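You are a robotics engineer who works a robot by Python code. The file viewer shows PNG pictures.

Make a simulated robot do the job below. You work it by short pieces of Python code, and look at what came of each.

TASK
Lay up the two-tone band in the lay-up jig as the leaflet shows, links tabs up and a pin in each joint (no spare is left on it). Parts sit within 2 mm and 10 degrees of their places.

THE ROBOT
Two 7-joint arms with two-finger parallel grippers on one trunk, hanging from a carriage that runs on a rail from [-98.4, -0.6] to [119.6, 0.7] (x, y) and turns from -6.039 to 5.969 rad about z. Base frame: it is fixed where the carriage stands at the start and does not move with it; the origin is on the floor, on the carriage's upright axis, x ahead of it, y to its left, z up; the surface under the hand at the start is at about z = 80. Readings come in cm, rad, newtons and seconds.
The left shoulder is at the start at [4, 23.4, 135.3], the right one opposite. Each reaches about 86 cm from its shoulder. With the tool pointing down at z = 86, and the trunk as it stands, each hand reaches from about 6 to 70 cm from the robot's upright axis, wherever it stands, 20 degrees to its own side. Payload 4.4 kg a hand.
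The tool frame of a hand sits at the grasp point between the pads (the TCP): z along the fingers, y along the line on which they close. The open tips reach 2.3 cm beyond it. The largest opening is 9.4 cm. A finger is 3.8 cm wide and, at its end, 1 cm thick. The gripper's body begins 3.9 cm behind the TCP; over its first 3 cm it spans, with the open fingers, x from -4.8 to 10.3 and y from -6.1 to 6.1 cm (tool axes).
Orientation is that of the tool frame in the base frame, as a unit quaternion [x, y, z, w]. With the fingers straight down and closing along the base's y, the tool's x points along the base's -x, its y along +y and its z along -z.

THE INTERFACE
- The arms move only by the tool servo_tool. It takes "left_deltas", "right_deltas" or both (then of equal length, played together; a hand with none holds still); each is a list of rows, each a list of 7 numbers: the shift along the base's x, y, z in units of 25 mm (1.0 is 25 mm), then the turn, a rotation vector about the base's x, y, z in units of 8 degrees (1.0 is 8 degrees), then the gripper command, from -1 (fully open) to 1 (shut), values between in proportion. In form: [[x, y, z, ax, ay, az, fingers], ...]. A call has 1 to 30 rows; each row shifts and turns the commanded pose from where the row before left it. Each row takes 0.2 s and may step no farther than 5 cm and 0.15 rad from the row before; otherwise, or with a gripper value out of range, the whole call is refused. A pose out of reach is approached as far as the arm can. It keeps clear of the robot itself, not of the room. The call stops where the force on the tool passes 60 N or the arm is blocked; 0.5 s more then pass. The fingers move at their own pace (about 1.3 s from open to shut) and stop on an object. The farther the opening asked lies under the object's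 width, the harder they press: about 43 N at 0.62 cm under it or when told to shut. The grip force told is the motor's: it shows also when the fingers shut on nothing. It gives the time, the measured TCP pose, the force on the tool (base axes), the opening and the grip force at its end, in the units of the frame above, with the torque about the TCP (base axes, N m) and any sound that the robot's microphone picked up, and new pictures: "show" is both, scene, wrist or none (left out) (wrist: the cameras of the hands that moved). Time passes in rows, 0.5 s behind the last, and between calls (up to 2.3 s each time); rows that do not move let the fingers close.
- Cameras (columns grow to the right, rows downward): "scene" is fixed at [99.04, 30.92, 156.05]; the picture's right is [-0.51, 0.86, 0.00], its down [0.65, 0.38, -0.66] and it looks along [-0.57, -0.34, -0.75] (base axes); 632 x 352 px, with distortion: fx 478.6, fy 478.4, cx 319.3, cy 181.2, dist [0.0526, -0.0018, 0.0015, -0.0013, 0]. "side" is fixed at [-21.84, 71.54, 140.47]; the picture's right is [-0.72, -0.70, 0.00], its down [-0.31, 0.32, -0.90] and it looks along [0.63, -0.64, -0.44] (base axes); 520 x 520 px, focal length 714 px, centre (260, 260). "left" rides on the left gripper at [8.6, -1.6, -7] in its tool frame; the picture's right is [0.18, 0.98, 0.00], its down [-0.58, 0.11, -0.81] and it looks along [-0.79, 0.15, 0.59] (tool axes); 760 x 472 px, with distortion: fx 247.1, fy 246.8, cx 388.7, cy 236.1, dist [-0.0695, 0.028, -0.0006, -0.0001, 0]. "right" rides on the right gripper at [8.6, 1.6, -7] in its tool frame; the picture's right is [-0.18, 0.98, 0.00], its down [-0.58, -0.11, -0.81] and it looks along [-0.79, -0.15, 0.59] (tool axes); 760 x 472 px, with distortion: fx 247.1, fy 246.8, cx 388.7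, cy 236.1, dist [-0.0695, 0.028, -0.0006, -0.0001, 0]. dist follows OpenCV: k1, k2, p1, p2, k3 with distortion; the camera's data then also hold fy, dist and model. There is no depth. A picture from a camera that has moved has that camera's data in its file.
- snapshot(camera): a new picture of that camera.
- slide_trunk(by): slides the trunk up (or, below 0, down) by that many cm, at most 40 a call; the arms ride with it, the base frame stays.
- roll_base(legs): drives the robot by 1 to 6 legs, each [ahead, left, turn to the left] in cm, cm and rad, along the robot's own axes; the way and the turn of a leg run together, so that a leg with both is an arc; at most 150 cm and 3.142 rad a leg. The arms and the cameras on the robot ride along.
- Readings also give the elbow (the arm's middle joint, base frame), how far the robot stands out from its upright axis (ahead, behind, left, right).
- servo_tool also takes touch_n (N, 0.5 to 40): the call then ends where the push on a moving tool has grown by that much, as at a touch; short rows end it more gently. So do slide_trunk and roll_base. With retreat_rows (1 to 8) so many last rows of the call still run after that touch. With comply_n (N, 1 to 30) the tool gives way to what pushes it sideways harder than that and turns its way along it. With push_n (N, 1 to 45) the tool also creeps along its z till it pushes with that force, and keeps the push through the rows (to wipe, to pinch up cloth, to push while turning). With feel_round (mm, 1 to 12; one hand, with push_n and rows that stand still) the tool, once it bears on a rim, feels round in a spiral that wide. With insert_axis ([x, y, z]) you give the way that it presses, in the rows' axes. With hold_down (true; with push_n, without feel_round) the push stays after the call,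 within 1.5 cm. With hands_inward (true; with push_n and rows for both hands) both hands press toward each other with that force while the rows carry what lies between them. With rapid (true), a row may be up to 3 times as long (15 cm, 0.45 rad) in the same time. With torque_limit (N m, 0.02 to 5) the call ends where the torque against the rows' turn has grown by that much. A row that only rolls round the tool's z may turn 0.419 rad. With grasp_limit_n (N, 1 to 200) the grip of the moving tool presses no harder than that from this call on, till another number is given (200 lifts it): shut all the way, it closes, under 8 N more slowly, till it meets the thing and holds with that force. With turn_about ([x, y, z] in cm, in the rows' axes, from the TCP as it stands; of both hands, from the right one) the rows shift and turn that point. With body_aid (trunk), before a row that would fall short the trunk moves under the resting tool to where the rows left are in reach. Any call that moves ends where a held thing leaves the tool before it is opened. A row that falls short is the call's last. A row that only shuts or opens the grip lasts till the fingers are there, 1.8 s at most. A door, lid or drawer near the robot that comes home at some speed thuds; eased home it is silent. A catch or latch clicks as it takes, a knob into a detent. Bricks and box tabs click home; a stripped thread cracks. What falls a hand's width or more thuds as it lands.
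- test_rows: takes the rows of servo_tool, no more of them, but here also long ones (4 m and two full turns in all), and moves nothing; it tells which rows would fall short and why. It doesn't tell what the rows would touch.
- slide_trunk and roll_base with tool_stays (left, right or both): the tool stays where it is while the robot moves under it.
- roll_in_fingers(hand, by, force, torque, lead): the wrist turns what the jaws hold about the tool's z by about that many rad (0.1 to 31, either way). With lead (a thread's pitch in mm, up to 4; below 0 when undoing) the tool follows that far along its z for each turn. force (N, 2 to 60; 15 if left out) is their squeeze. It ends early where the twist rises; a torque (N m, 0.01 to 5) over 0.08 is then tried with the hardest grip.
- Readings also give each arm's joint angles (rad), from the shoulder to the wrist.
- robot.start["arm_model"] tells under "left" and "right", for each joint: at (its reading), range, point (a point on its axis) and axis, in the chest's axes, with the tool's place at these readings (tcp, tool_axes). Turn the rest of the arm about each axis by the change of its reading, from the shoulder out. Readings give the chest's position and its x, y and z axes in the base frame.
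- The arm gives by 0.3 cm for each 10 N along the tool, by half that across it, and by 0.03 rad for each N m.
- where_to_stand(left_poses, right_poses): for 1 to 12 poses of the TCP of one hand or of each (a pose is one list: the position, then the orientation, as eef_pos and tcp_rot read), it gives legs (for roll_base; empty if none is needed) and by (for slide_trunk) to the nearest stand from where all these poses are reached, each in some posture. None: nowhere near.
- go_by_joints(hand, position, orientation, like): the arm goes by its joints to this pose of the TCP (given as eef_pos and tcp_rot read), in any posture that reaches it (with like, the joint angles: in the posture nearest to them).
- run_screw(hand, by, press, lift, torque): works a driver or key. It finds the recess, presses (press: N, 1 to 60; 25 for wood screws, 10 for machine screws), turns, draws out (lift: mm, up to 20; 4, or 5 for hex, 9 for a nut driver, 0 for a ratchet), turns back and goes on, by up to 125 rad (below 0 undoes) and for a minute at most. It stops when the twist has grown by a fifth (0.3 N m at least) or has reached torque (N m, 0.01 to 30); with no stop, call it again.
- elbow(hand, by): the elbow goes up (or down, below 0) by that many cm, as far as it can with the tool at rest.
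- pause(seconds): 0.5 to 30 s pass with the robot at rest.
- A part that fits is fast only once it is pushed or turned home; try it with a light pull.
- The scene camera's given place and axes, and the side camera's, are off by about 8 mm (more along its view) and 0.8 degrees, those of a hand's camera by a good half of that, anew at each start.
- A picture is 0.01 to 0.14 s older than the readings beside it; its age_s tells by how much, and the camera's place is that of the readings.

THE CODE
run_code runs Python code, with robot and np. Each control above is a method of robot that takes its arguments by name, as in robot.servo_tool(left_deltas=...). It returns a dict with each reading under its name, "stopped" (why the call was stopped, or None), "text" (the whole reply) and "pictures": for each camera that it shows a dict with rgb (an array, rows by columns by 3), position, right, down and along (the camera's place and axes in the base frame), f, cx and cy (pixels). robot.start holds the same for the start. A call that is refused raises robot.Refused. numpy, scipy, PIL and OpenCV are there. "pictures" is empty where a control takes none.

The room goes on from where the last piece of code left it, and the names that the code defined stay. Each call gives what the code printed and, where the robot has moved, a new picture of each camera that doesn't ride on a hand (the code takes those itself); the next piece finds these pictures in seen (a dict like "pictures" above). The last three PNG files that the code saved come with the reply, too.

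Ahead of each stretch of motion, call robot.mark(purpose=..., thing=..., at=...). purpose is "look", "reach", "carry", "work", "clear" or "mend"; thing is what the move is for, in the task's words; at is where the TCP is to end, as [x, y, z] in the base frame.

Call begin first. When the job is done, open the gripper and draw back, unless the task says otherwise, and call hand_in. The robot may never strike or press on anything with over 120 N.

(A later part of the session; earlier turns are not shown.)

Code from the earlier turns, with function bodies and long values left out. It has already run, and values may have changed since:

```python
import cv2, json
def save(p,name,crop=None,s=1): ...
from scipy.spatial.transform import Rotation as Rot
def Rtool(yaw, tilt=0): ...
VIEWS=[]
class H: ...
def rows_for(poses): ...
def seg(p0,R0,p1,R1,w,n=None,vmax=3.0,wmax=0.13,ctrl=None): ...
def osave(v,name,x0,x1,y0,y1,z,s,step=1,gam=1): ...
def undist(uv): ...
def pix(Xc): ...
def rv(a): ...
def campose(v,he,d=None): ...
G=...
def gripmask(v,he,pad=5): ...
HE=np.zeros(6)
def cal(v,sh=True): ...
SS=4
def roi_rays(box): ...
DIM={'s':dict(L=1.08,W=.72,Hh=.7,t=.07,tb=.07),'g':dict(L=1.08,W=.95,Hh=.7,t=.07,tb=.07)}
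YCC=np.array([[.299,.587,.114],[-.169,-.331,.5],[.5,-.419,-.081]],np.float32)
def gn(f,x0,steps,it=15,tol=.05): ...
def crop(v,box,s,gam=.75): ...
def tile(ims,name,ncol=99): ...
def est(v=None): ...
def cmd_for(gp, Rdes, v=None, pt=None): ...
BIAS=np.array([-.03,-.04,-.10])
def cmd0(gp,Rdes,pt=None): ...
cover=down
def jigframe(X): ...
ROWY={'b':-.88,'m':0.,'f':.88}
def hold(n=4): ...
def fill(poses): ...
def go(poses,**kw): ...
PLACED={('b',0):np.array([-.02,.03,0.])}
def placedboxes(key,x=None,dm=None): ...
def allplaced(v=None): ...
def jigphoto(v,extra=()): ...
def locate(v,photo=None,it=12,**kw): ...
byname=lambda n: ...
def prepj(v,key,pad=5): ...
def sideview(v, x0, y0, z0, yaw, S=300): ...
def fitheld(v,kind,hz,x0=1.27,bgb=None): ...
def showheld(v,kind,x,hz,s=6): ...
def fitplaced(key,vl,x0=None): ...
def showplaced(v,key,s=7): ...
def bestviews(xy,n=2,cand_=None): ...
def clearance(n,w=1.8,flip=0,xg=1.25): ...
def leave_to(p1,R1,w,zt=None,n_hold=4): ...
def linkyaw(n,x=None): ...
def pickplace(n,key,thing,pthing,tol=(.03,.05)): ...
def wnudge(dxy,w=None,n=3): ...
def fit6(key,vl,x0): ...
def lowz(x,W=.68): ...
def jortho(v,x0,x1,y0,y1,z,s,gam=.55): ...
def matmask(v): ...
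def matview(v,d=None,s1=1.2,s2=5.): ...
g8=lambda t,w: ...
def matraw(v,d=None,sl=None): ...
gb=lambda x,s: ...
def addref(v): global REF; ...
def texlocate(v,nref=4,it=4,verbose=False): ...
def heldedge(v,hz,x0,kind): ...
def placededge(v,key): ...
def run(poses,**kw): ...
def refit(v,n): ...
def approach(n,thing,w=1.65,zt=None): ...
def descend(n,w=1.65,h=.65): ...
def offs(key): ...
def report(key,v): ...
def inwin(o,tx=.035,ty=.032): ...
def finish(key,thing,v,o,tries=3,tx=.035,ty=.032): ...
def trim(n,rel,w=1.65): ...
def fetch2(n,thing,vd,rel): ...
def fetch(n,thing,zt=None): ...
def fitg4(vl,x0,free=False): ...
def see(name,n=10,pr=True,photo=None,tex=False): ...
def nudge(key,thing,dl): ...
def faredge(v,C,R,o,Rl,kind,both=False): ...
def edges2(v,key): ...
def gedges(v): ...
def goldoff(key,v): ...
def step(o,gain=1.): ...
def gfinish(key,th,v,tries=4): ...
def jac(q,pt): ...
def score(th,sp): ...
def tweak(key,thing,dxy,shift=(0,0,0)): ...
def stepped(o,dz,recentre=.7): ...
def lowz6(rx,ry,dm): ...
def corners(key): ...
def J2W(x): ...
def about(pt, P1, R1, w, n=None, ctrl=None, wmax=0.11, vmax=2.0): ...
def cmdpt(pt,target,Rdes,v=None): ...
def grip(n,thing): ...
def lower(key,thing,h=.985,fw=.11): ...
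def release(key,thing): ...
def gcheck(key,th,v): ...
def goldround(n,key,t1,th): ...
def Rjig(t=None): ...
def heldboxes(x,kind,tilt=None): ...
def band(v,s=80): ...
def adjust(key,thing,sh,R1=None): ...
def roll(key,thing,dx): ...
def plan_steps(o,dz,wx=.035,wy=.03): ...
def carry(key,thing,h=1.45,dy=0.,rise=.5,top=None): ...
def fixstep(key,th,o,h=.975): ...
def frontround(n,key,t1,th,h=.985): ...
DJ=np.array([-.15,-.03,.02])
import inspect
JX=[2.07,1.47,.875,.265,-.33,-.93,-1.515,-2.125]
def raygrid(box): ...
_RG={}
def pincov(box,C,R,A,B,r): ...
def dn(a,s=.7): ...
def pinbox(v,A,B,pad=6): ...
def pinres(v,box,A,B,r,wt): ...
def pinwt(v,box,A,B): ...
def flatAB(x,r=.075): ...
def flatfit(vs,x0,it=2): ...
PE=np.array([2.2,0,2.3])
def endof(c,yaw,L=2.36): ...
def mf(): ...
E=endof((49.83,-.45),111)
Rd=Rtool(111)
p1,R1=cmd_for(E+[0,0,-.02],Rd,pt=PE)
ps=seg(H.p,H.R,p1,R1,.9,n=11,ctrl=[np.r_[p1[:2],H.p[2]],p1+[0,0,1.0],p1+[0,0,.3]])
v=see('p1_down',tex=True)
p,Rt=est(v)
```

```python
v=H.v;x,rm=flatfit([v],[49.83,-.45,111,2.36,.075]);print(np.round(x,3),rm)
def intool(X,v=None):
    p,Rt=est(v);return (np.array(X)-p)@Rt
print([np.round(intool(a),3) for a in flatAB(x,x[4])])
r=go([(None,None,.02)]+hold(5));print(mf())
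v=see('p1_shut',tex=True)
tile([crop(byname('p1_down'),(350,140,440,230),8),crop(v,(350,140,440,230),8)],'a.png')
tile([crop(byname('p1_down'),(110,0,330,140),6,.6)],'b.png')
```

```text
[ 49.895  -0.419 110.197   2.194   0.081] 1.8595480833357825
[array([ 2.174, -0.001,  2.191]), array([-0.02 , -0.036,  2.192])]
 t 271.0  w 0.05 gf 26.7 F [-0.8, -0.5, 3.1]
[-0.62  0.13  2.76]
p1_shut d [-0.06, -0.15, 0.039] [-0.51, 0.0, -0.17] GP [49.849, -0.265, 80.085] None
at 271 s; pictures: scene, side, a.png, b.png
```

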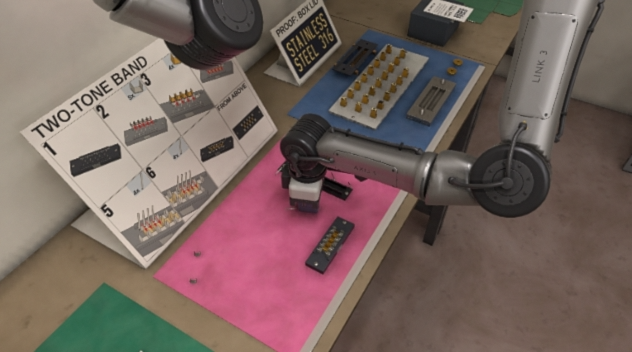

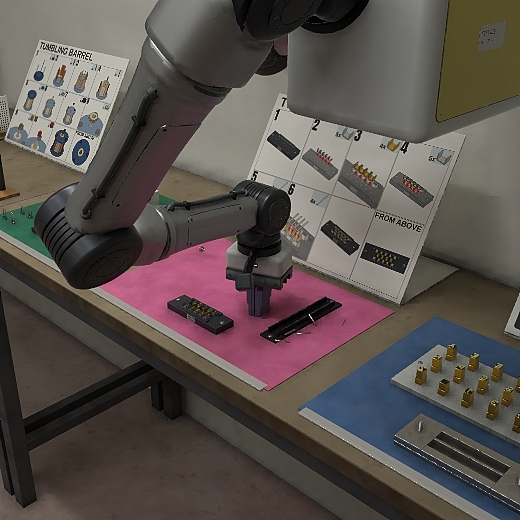

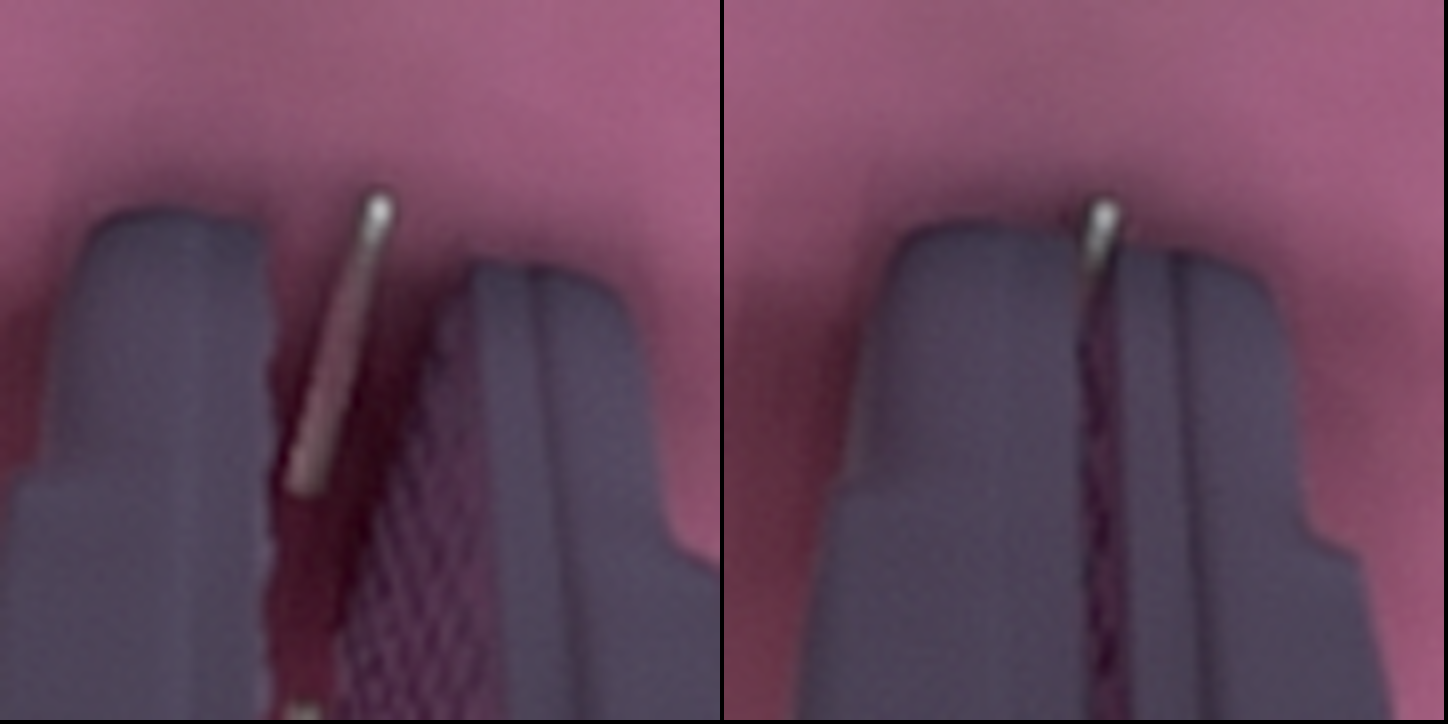

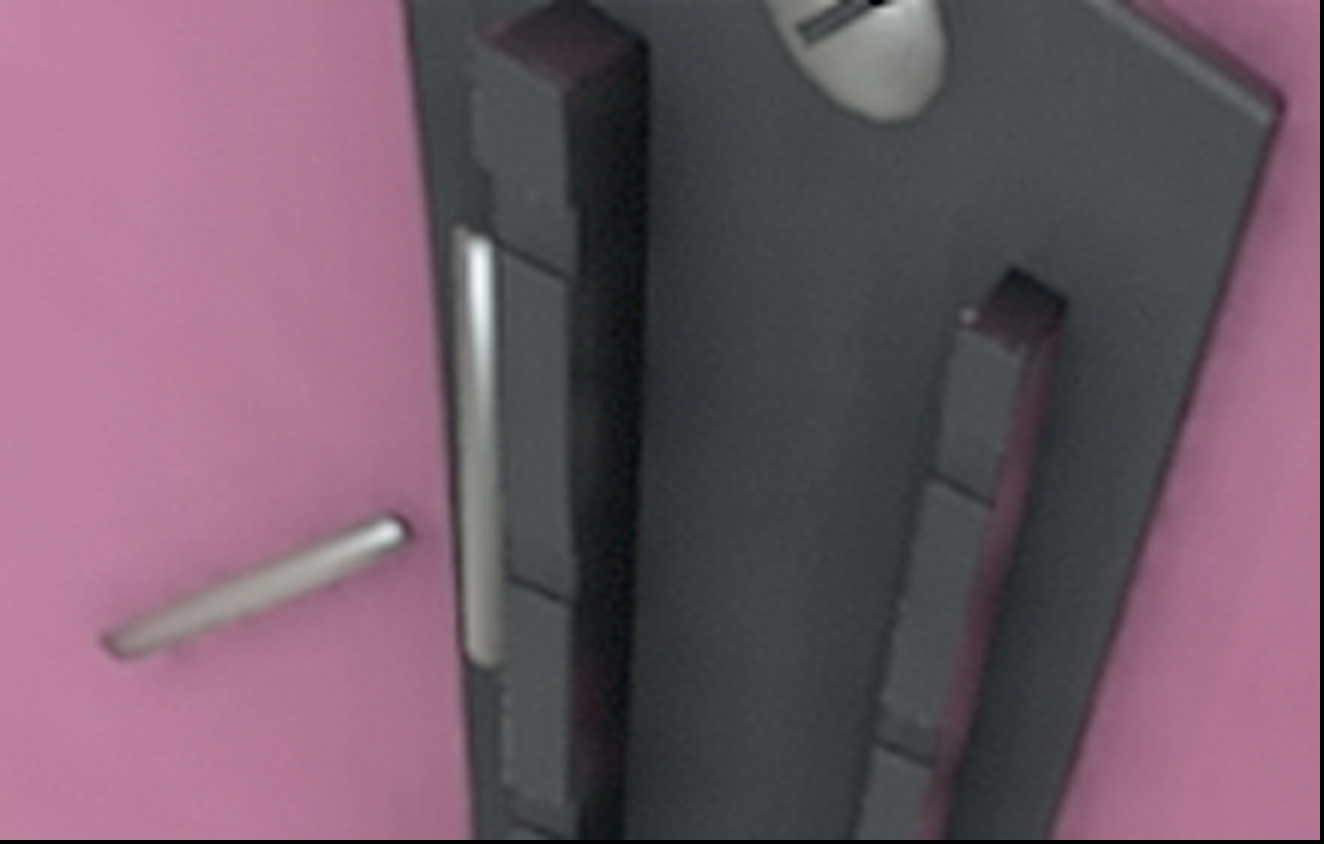

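```python
for v in VIEWS[-48:]:
    if v['name'][0] in 'fm': print(v['name'],np.round(v['cmd'][0],2),np.round(v['d'][:3],2),np.round(np.degrees(v['d'][3:]),2))
```

```text
m2_open [56.35  5.84 84.73] [-0.06 -0.07  0.03] [-0.52 -0.04 -0.28]
m3_hover [57.57  5.84 85.47] [-0.11 -0.01  0.03] [-0.85  0.12 -0.12]
m3_low [57.68  5.63 84.77] [-0.1  -0.04 -0.02] [-0.67 -0.15 -0.01]
m3_open [57.68  5.63 84.77] [-0.1  -0.03 -0.02] [-0.66 -0.14  0.  ]
f0_hover [53.36  6.72 85.47] [-0.1   0.04 -0.08] [-0.59 -0.13 -0.03]
f0_low [53.5   6.58 84.84] [-0.17  0.    0.07] [-0.61 -0.26 -0.31]
f0_adj [53.45  6.58 84.67] [-0.1  -0.02  0.04] [-0.56  0.05 -0.04]
f0_adj [53.45  6.58 84.67] [-0.11 -0.02  0.04] [-0.54  0.01 -0.05]
f0_open [53.45  6.58 84.67] [-0.11 -0.01  0.04] [-0.59  0.   -0.05]
f1_hover [54.59  6.67 85.48] [-0.11  0.01  0.02] [-0.57  0.1   0.05]
f1_low [54.54  6.56 84.68] [-0.1   0.02  0.03] [-0.5   0.15 -0.02]
f1_adj [54.67  6.52 84.68] [-0.13 -0.04 -0.03] [-0.52  0.02 -0.08]
f1_adj [54.62  6.61 84.74] [-0.08 -0.06 -0.  ] [-0.49  0.08  0.11]
f1_open [54.62  6.61 84.74] [-0.09 -0.07 -0.01] [-0.52  0.08  0.1 ]
f2_hover [55.79  6.63 85.48] [-0.08  0.03 -0.05] [-0.5   0.23 -0.12]
f2_low [55.76  6.53 84.75] [-0.11  0.06 -0.02] [-0.52  0.28 -0.02]
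f2_adj [55.81  6.47 84.74] [-0.08  0.01 -0.02] [-0.5   0.29 -0.03]
f2_open [55.81  6.47 84.74] [-0.09  0.01 -0.02] [-0.54  0.28 -0.03]
f3_hover [57.    6.71 85.5 ] [-0.17  0.01  0.01] [-0.56  0.03 -0.16]
f3_low [57.01  6.62 84.71] [-0.19 -0.06  0.06] [-0.49  0.09 -0.21]
f3_adj [57.08  6.66 84.73] [-0.16 -0.04  0.03] [-0.4   0.08 -0.3 ]
f3_open [57.08  6.66 84.73] [-0.16 -0.04  0.03] [-0.43  0.08 -0.29]
f4_hover [58.26  6.97 85.58] [-0.21 -0.03  0.06] [-0.55  0.43 -0.18]
f4_low [58.27  6.88 84.81] [-0.18 -0.06  0.1 ] [-0.39  0.16 -0.04]
f4_open [58.27  6.88 84.81] [-0.18 -0.07 -0.  ] [-0.35  0.17 -0.05]
at 271 s; pictures: none, as the robot has not moved
```

```python
PL=2.24;PR=.085
H.pin=np.array([2.17-PL/2,-.005,2.21])
PINS={}
def tojoint(j,thing,h=1.0,up=2.6,dj=None):
    pt=np.array([H.pin[0],H.pin[1],2.3]);p1,R1=cmd0(J2W([JX[j],.03,h]),Rjig(0),pt);p1=p1-(DJ if dj is None else dj)
    robot.mark(purpose='carry',thing=thing,at=[float(a) for a in p1]);p0=H.p+[0,0,.35];zt=max(p1[2]+1.3,H.p[2]+up)
    ps=[(H.p+[0,0,.1],H.R,H.w),(p0,H.R,H.w)]+seg(p0,H.R,p1,R1,H.w,vmax=2.2,ctrl=[np.r_[p0[:2],zt+.6],np.r_[p1[:2],zt+.4],p1+[0,0,.6]])
    return go(ps+hold(5))
def pinrep(j,v):
    p,Rt=est(v);c=jigframe(p+Rt@H.pin);u=rv([0,0,-G['jpsi']])@Rt[:,0]
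    o=np.array([c[0]-JX[j],c[1]-.02,jigframe(p+Rt@[H.pin[0],0,2.3])[2]])
    print(v['name'],'pin-joint dx %.3f dy %.3f tips %.3f'%tuple(o),'yaw %.2f pitch %.2f'%(np.degrees(np.arctan2(u[1],u[0]))-90,np.degrees(u[2])),'d',np.round(v['d'][:3],2),v.get('ph'));return o
def jview(j,v,zs=(.86,),s=200):
    ims=[]
    for z in zs:
        im=jortho(v,JX[j]-1.6,JX[j]+1.6,-.3,2.0,z,s).copy();c=int(1.6*s);cv2.line(im,(c,0),(c,50),(0,255,0),1);ims.append(im)
    return ims
r=tojoint(0,'first pin');print(mf())
v=see('p1_low');o=pinrep(0,v)
tile(jview(0,v,(.86,o[2]+.09)),'a.png');save(cal(v),'b.png',s=2)
```

```text
t 274.9  w 0.05 gf 26.9 F [-0.1, 0.7, 0.6]
[0.1  0.04 0.19]
p1_low d [-0.191, 0.031, -0.023] [-0.63, -0.06, -0.14] GP [57.705, 6.954, 82.253] (1.28, 4)
p1_low pin-joint dx -0.036 dy 0.047 tips 0.946 yaw -0.14 pitch -0.63 d [-0.19  0.03 -0.02] (1.28, 4)
at 275 s; pictures: scene, side, a.png, b.png
```

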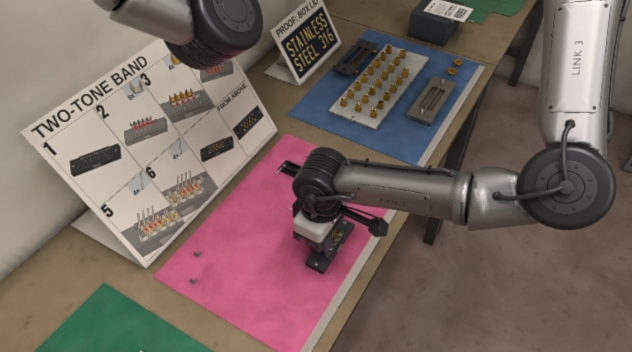

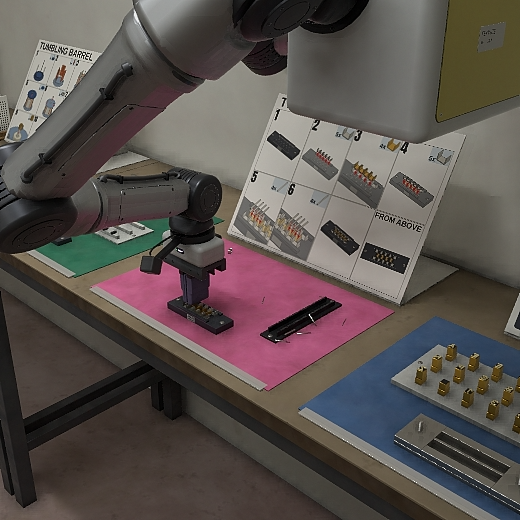

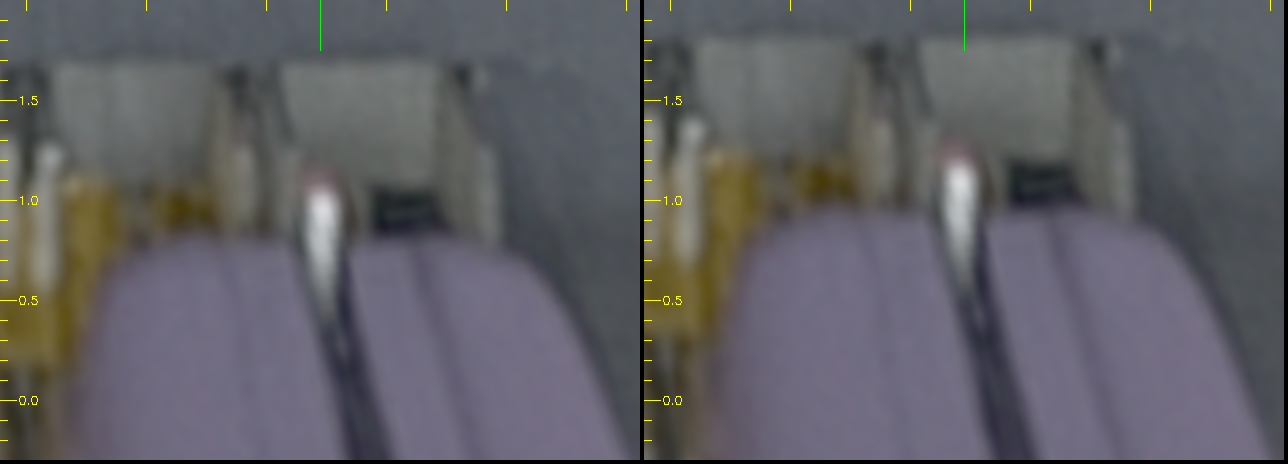

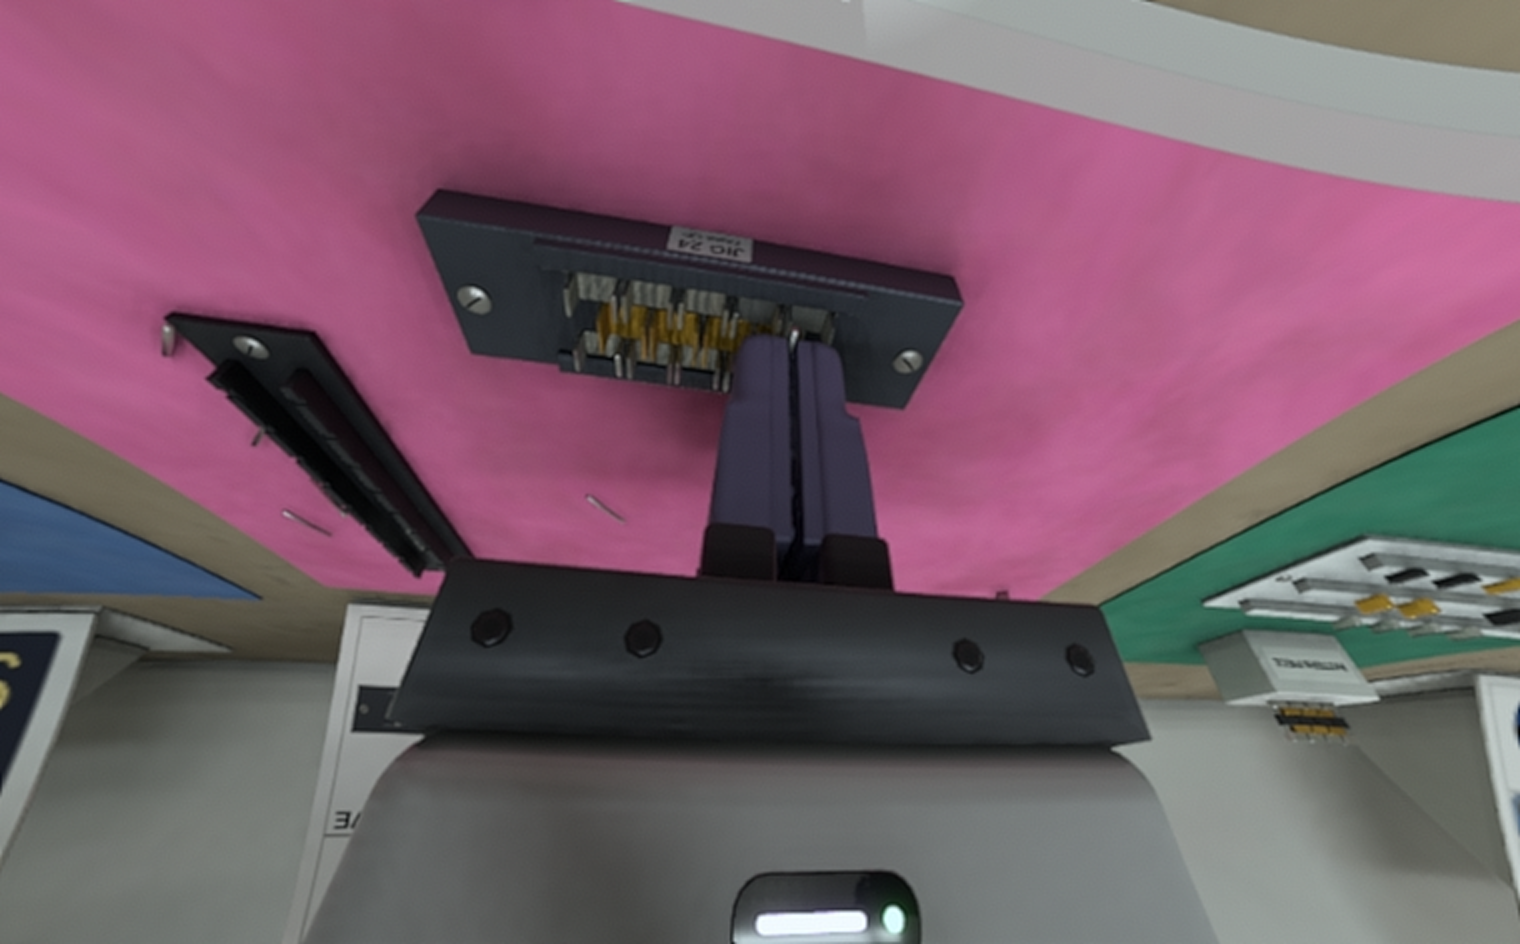

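```python
def letgo(j,thing,name,w=.9):
    robot.mark(purpose='clear',thing=thing,at=[float(a) for a in H.p])
    go([(None,None,w)]+hold(3));v=see(name);return v
v=letgo(0,'first pin','p1_open')
tile(jview(0,v,(.86,.24))+[crop(v,(360,135,440,215),6,.6)],'a.png')
```

```text
t 276.1  w 0.93 gf 0.1 F [0.5, -0.1, -0.2]
p1_open d [-0.191, 0.029, -0.027] [-0.59, -0.05, -0.15] GP [57.705, 6.953, 82.249] (1.27, 4)
at 276 s; pictures: scene, side, a.png
```

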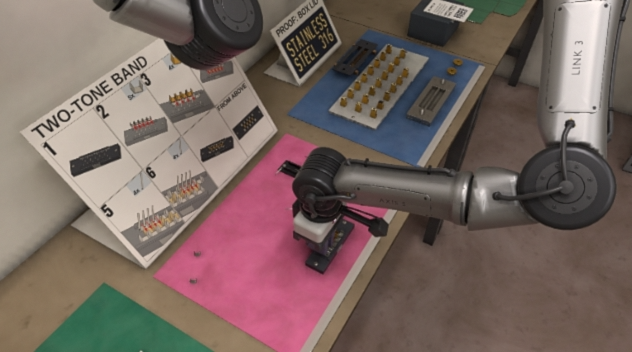

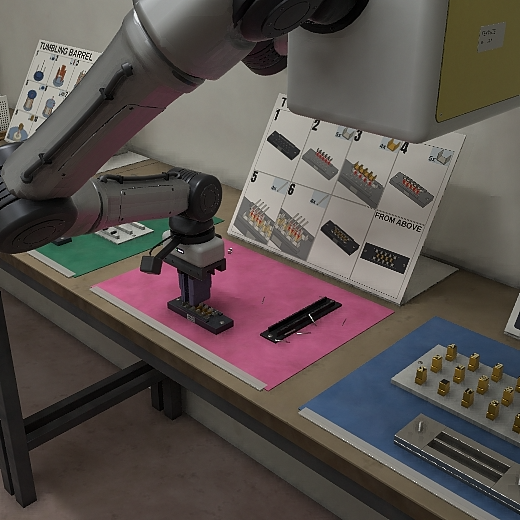

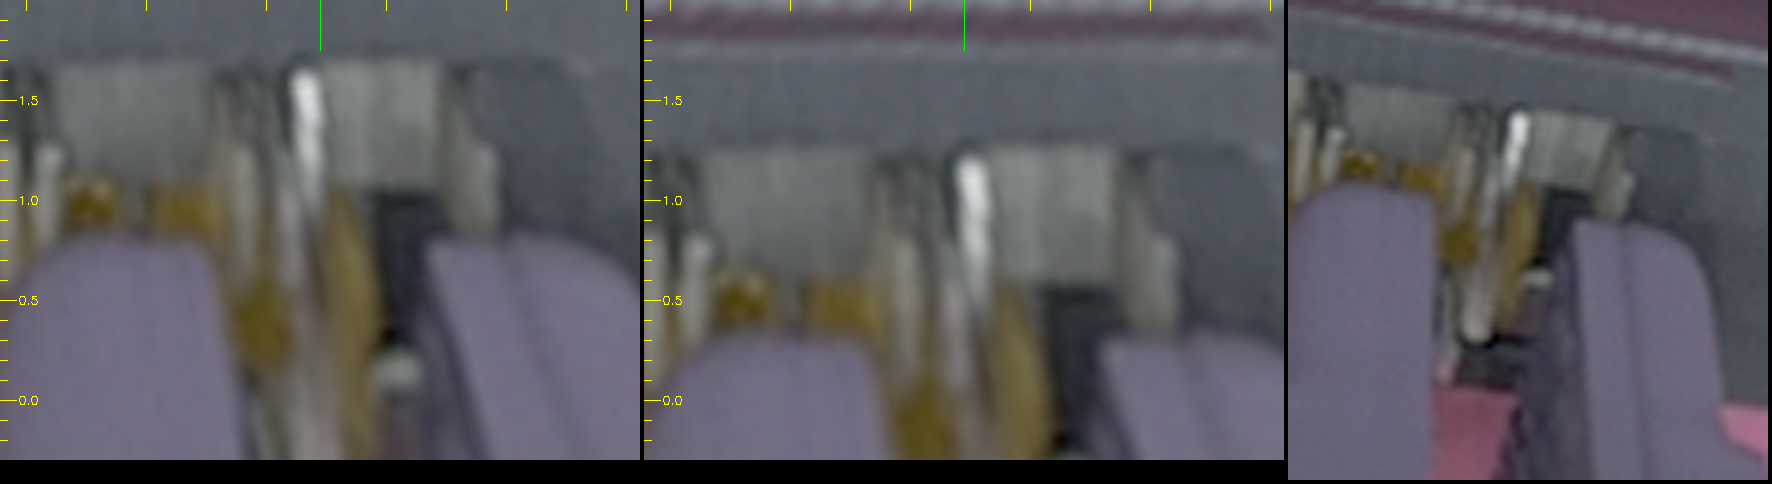

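```python
def flatfit2(vs,x0,it=2,L=None,r=None):
    x=np.array(x0,float);L=L or PL;r=r or PR;AB=lambda x:flatAB(np.r_[x,L],r)
    for _ in range(it):
        S=[(v,pinbox(v,*AB(x))) for v in vs];S=[(v,b,pinwt(v,b,*AB(x))) for v,b in S]
        x,rm=gn(lambda x:np.concatenate([pinres(v,b,*AB(x),r,w) for v,b,w in S]),x,[.02,.02,.5])
    return x,rm
for n in ['band1','p1_low','p1_open']:
    print(n,np.round(flatfit2([byname(n)],[52.15,-4.5,125])[0],3))
for n in ['band1','p1_down','p1_shut']:
    print(n,[np.round(flatfit2([byname(n)],x0)[0],3) for x0 in([38.2,-8.6,112],[40.4,-1.45,48])])
v=byname('p1_open')
tile([jortho(v,.5,3.7,-1.6,1.6,.24,200)],'a.png')
osave(cal(byname('p1_down')),'b.png',36,48,-14,5,80.22,55,gam=.6)
osave(cal(byname('p1_open')),'c.png',48,56,-8,0,80.22,80,gam=.7)
```

```text
band1 [ 52.138  -4.557 126.573]
p1_low [ 52.273  -4.522 132.417]
p1_open [ 52.272  -4.506 132.876]
band1 [array([ 38.146,  -8.679, 118.197]), array([40.427, -1.485, 48.19 ])]
p1_down [array([ 38.239,  -8.596, 113.759]), array([40.514, -1.465, 49.059])]
p1_shut [array([ 38.264,  -8.54 , 113.046]), array([40.537, -1.428, 49.095])]
at 276 s; pictures: a.png, b.png, c.png
```

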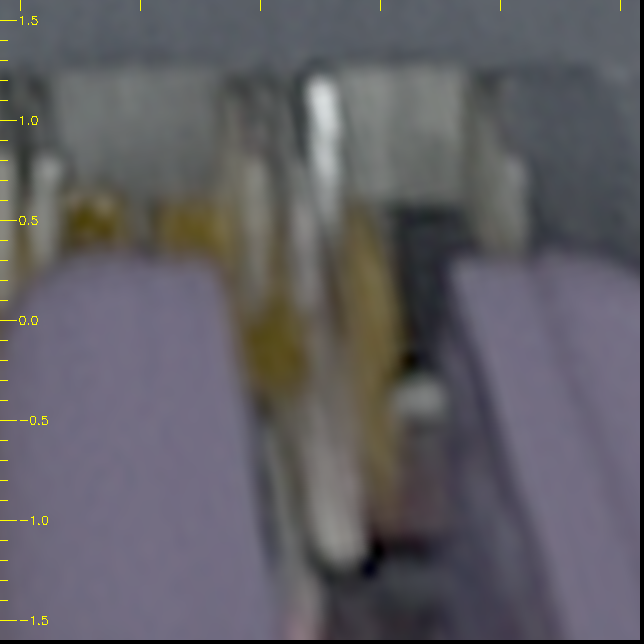

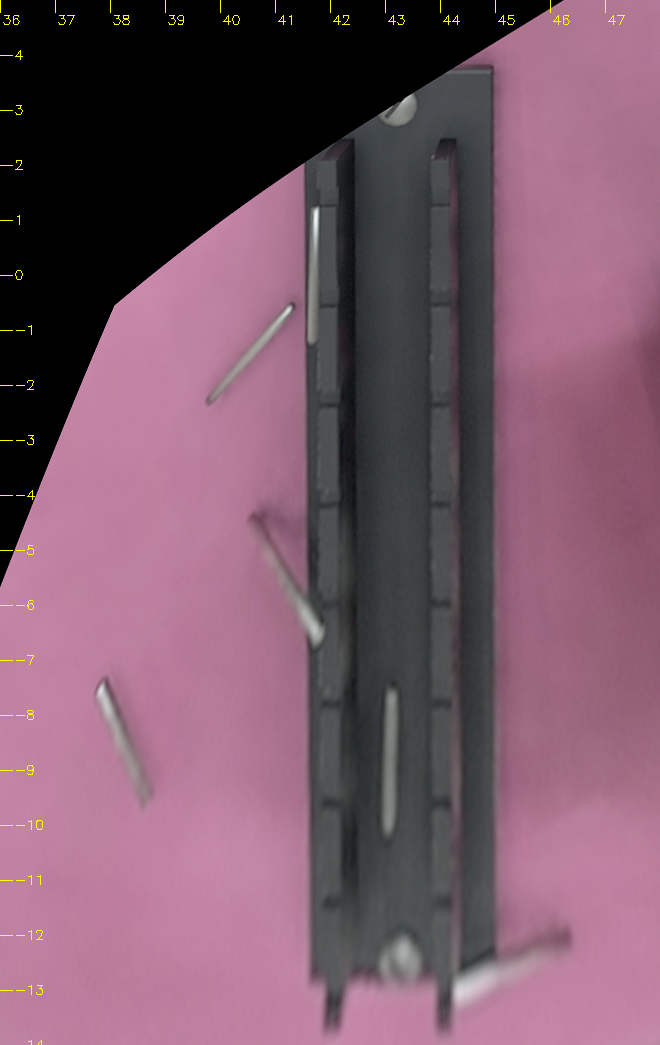

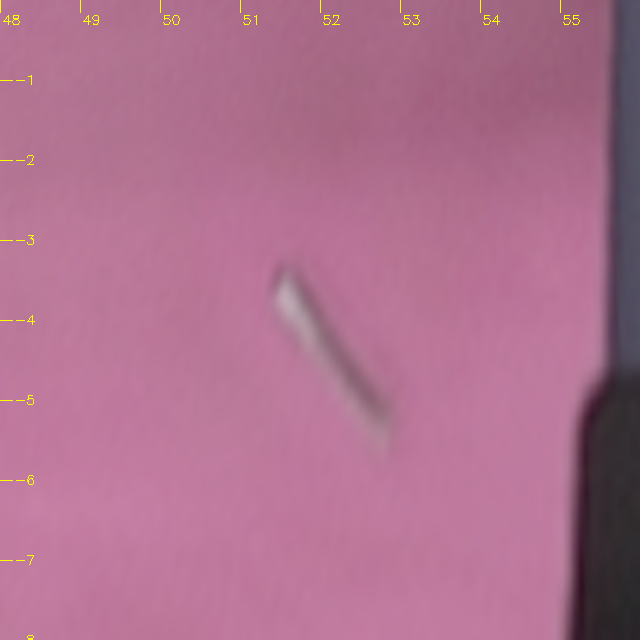

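```python
PL=2.34;PINS[0]='P1'
DM=np.array([-.08,-.11,.04])
def topin(E,Rd,thing,name,w=.9,dz=-.02,pt=PE,dm=None,zt=None):
    p1,R1=cmd0(np.array(E)+[0,0,dz],Rd,pt);p1=p1-(DM if dm is None else dm);R1=Rot.from_rotvec(np.radians([.5,0,.15]))*R1
    robot.mark(purpose='reach',thing=thing,at=[float(a) for a in p1]);p0=H.p+[0,0,.3];zt=p0[2]+1.3 if zt is None else zt
    ps=[(H.p+[0,0,.1],H.R,H.w),(p0,H.R,H.w)]+seg(p0,H.R,p1,R1,w,vmax=2.6,ctrl=[np.r_[p0[:2],zt],np.r_[p1[:2],zt],p1+[0,0,1.5],p1+[0,0,.4]])
    r=go(ps+hold(5));v=see(name,tex=True);p,Rt=est(v);print('F',mf(),'tips',[round((p+Rt@[x,0,2.3])[2]-G['zm'],3) for x in (1.79,0,-1.79)]);return v
v=topin(endof((52.2,-4.5),126),Rtool(126),'second pin','p2_down')
x,rm=flatfit2([v],[52.2,-4.5,126]);print(x,rm,[np.round(intool(a),3) for a in flatAB(np.r_[x,PL],PR)])
tile([crop(v,(350,140,440,230),8)],'a.png');save(cal(v),'b.png',s=2)
```

```text
t 280.4  w 0.93 gf 0.1 F [-1.2, 0.3, 2.6]
p2_down d [-0.145, 0.009, 0.079] [-0.58, 0.08, -0.05] GP [51.995, -4.2, 80.159] None
F [-1.02  0.64  3.17] tips [np.float64(0.018), np.float64(0.019), np.float64(0.02)]
[ 52.27539461  -4.56336593 125.51198026] 1.3840357479442846 [array([1.961, 0.024, 2.233]), array([-0.379,  0.   ,  2.234])]
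at 280 s; pictures: scene, side, a.png, b.png
```

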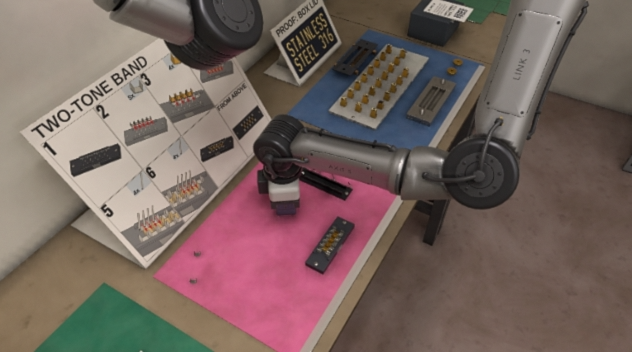

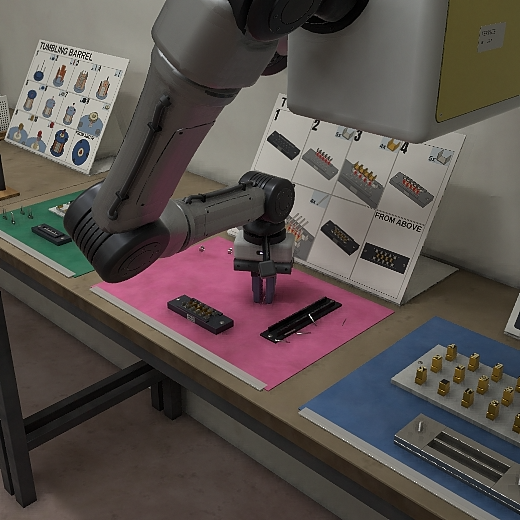

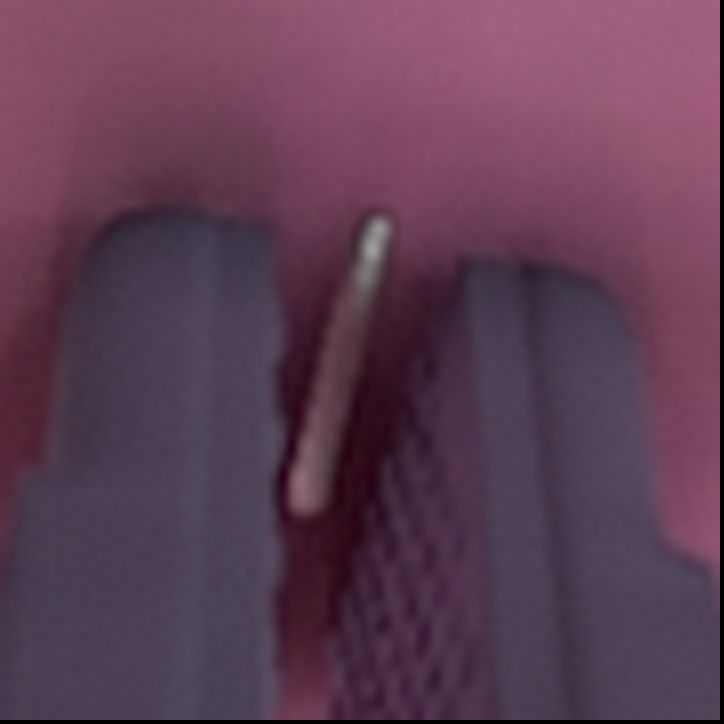

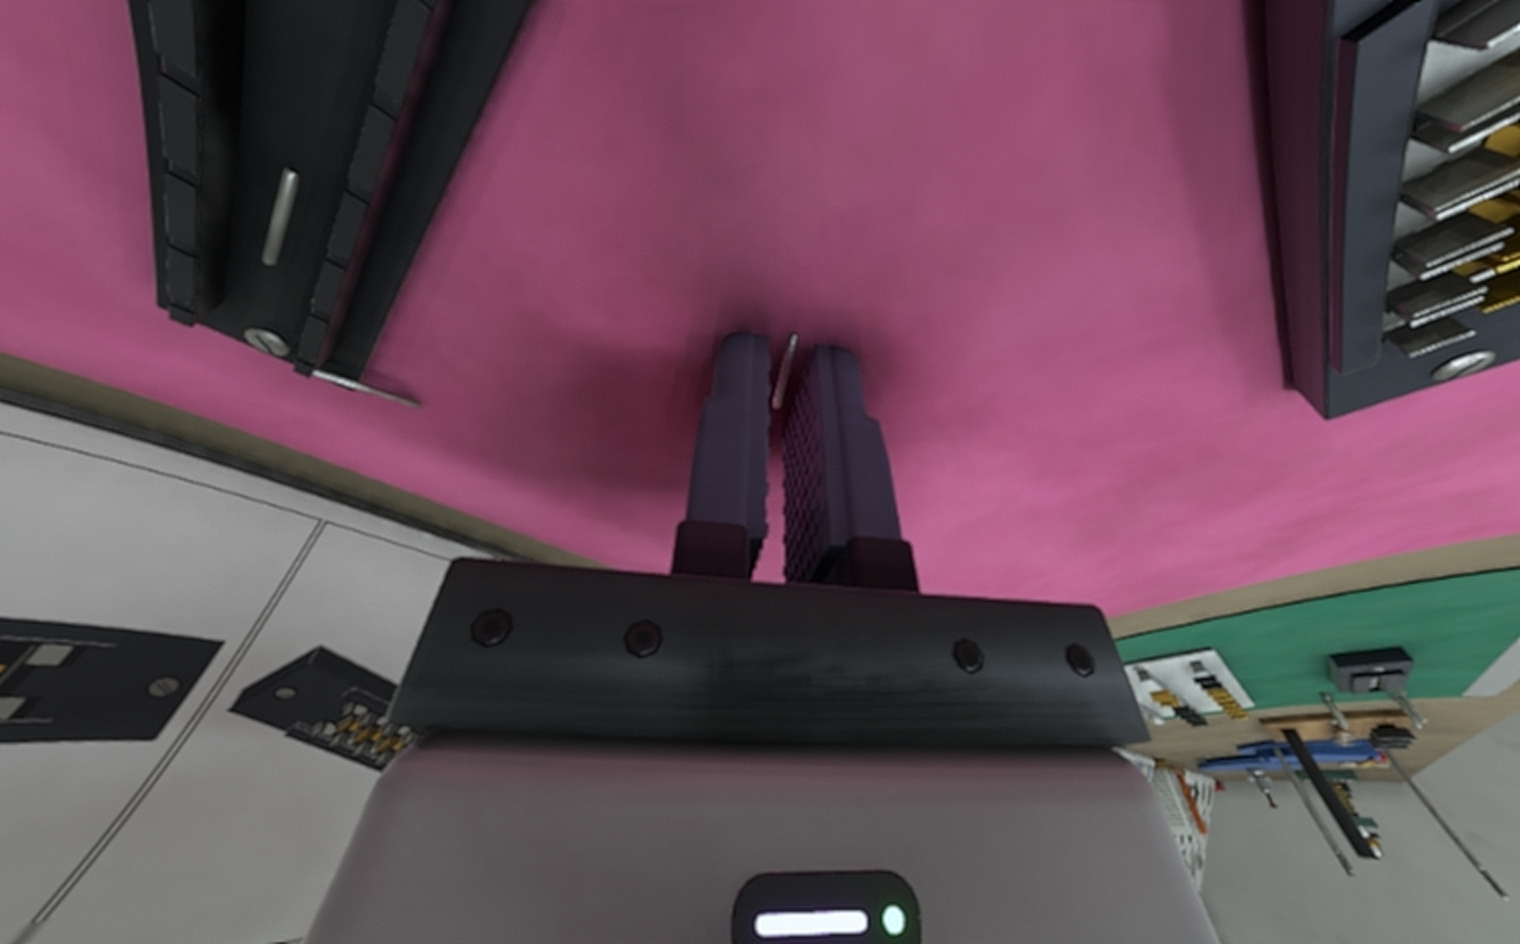

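```python
def pinch(name):
    go([(None,None,.02)]+hold(3));return see(name,tex=True,pr=False)
H.pin=np.array([.79,0,2.22])
v1=pinch('p2_shut')
assert H.st['left_grasp_force']>10
DJ=np.array([-.16,-.01,.01])
r=tojoint(1,'second pin');print(mf())
v=see('p2_low');o=pinrep(1,v)
tile(jview(1,v,(.86,o[2]+.09))+[crop(v1,(365,145,425,205),7),crop(v,(365,145,425,205),7)],'a.png',2)
```

```text
t 282.1  w 0.04 gf 43.3 F [0.2, 0.0, -0.5]
 t 286.4  w 0.12 gf 4.7 F [0.4, 0.4, 0.1]
[-0.14 -0.28 -0.04]
p2_low d [-0.189, -0.103, 0.062] [-0.49, -0.06, -0.04] GP [57.108, 7.062, 82.351] (1.23, 3)
p2_low pin-joint dx -0.027 dy -0.102 tips 1.046 yaw -0.04 pitch -0.49 d [-0.19 -0.1   0.06] (1.23, 3)
at 286 s; pictures: scene, side, a.png
```

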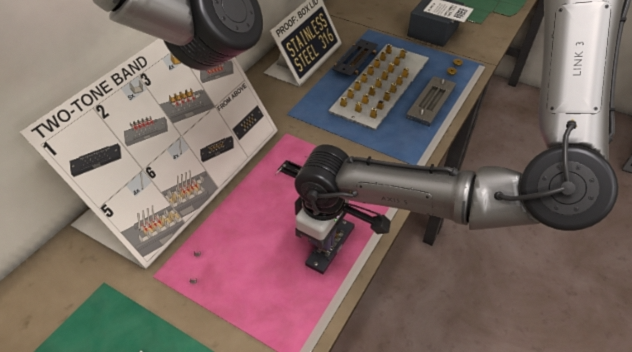

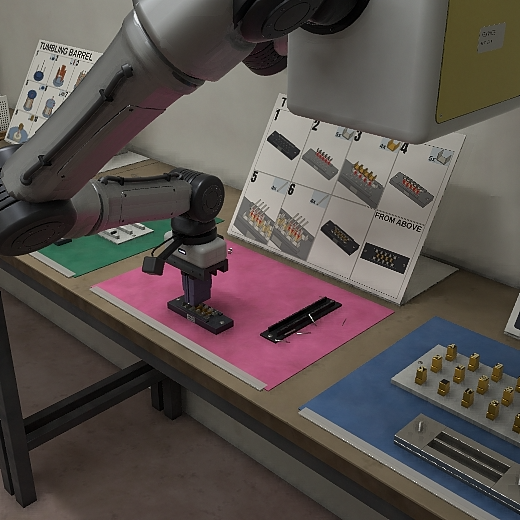

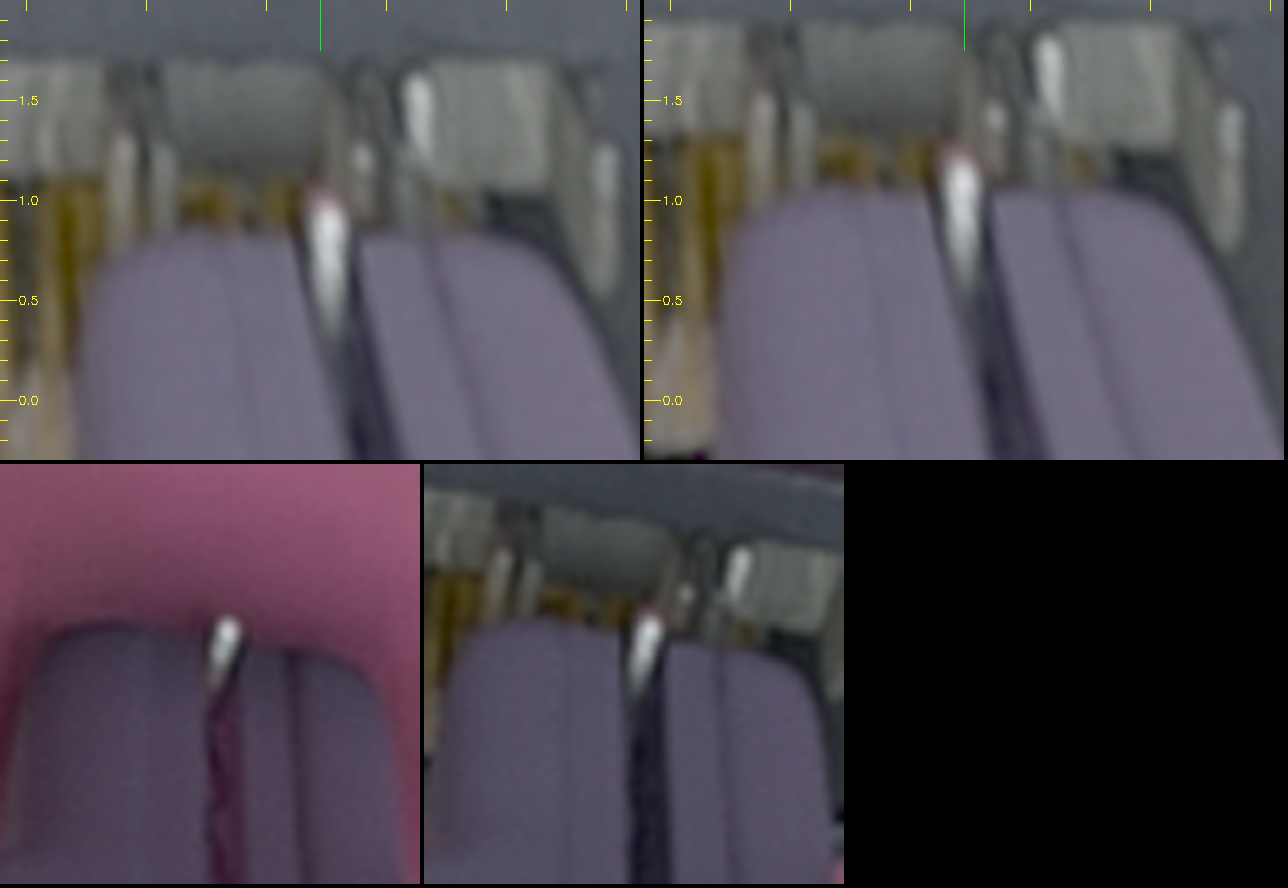

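```python
v=letgo(1,'second pin','p2_open')
tile([jortho(v,-.1,3.1,-1.6,1.6,.24,200),crop(v,(360,135,440,215),8,.6)],'a.png')
```

```text
t 287.8  w 0.87 gf 0.1 F [-0.8, 0.2, 0.6]
p2_open d [-0.19, -0.099, 0.061] [-0.51, -0.06, -0.03] GP [57.107, 7.065, 82.349] (1.23, 2)
at 288 s; pictures: scene, side, a.png
```

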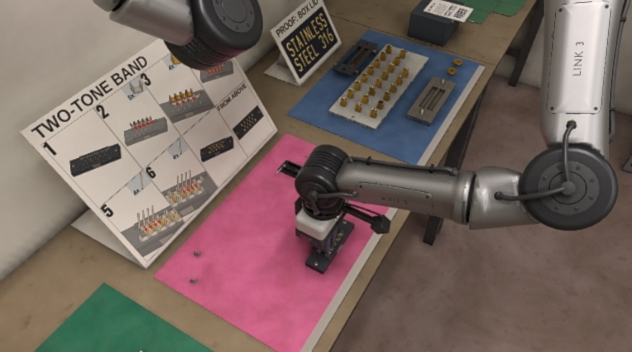

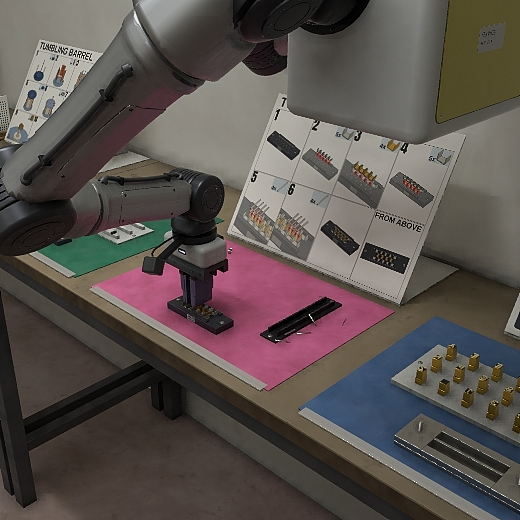

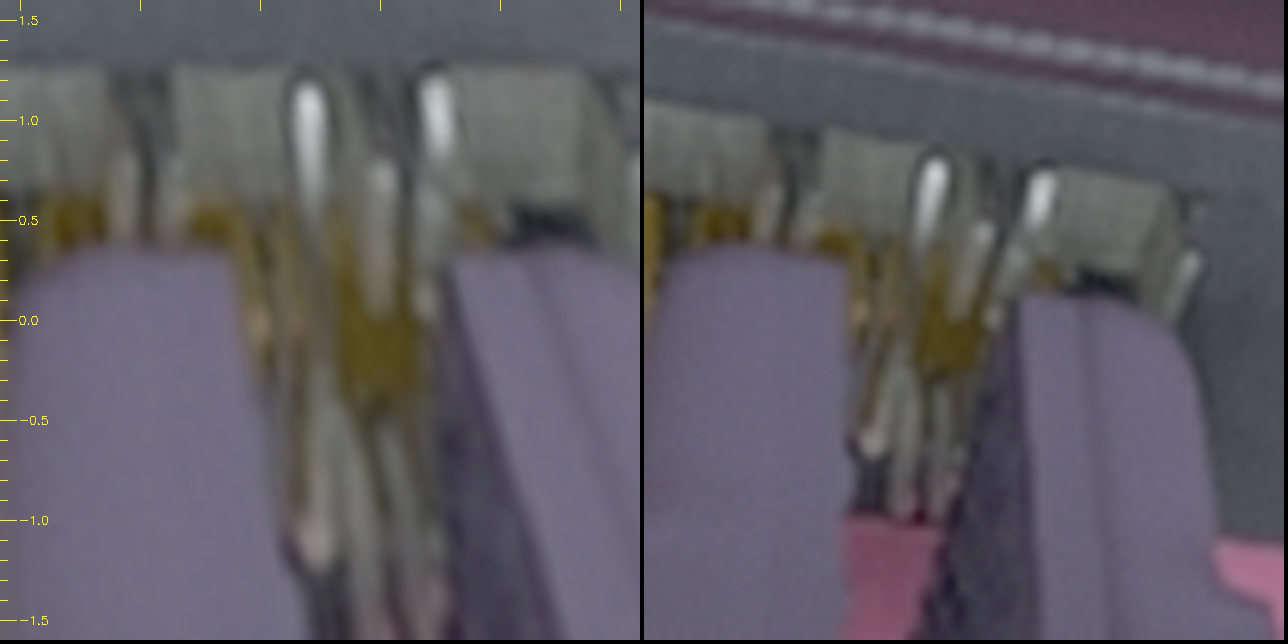

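```python
PINS[1]='P2'
OBS=[('rail',41.9,44.4,-12.3,2.6,81.5),('base',41.55,45.05,-12.8,3.85,80.5),('jig',49.6,61.8,4.7,8.7,81.6),('tabs',52.7,58.7,5.4,8.,82.2)]
def clearance(ps,skip=()):
    out={};last=(H.p,H.R,H.w)
    for p,R,w in fill(ps):
        for s in(.33,.66,1):
            q=last[0]+(np.array(p)-last[0])*s+BIAS+DM;ww=max(w,last[2])
            X=q+R.apply([[x,y,z] for x in np.linspace(-1.9,1.9,11) for y in np.linspace(-ww/2-1,ww/2+1,9) for z in(2.3,1.8,1.3,.8)])
            for n,x0,x1,y0,y1,z in OBS:
                d=np.linalg.norm(np.c_[np.maximum(0,np.maximum(x0-X[:,0],X[:,0]-x1)),np.maximum(0,np.maximum(y0-X[:,1],X[:,1]-y1)),np.maximum(0,X[:,2]-z)],axis=1).min();out[n]=round(min(out.get(n,99),d),2)
        last=(np.array(p),R,w)
    return out
def pinpath(E,Rd,w=.9,dz=-.02,pt=PE,dm=None,zt=None):
    p1,R1=cmd0(np.array(E)+[0,0,dz],Rd,pt);p1=p1-(DM if dm is None else dm);R1=Rot.from_rotvec(np.radians([.5,0,.15]))*R1
    p0=H.p+[0,0,.3];zt=p0[2]+1.3 if zt is None else zt
    return [(H.p+[0,0,.1],H.R,H.w),(p0,H.R,H.w)]+seg(p0,H.R,p1,R1,w,vmax=3,ctrl=[np.r_[p0[:2],zt],np.r_[p1[:2],zt+1],np.r_[p1[:2],zt-1],p1+[0,0,.5]])
def runpin(ps,thing,name,**kw):
    robot.mark(purpose='reach',thing=thing,at=[float(a) for a in ps[-1][0]])
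    r=go(ps+hold(5),**kw);v=see(name,tex=True);p,Rt=est(v);print('F',mf(),'tips',[round((p+Rt@[x,0,2.3])[2]-G['zm'],3) for x in (1.79,0,-1.79)]);return v
DM=np.array([-.1,-.06,.04])
ps=pinpath(endof((38.25,-8.57),113),Rtool(113));print(len(ps),clearance(ps));print(robot.test_rows(left_deltas=rows_for(ps))['text'][:300])
c=clearance(ps);assert c['rail']>.6 and c['base']>.5
v=runpin(ps,'third pin','p3_down')
tile([crop(v,(350,140,440,230),8)],'a.png');save(cal(v),'b.png',s=2)
```

```text
25 {'rail': np.float64(0.8), 'base': np.float64(0.82), 'jig': np.float64(0.77), 'tabs': np.float64(0.17)}
every row is in reach
 t 293.9  w 0.87 gf 0.1 F [-1.1, -0.8, -1.0]
p3_down d [-0.132, -0.128, 0.061] [-0.57, -0.18, -0.21] GP [38.137, -8.428, 80.139] None
F [ 0.32 -0.04  0.04] tips [np.float64(-0.003), np.float64(0.001), np.float64(0.005)]
at 294 s; pictures: scene, side, a.png, b.png
```

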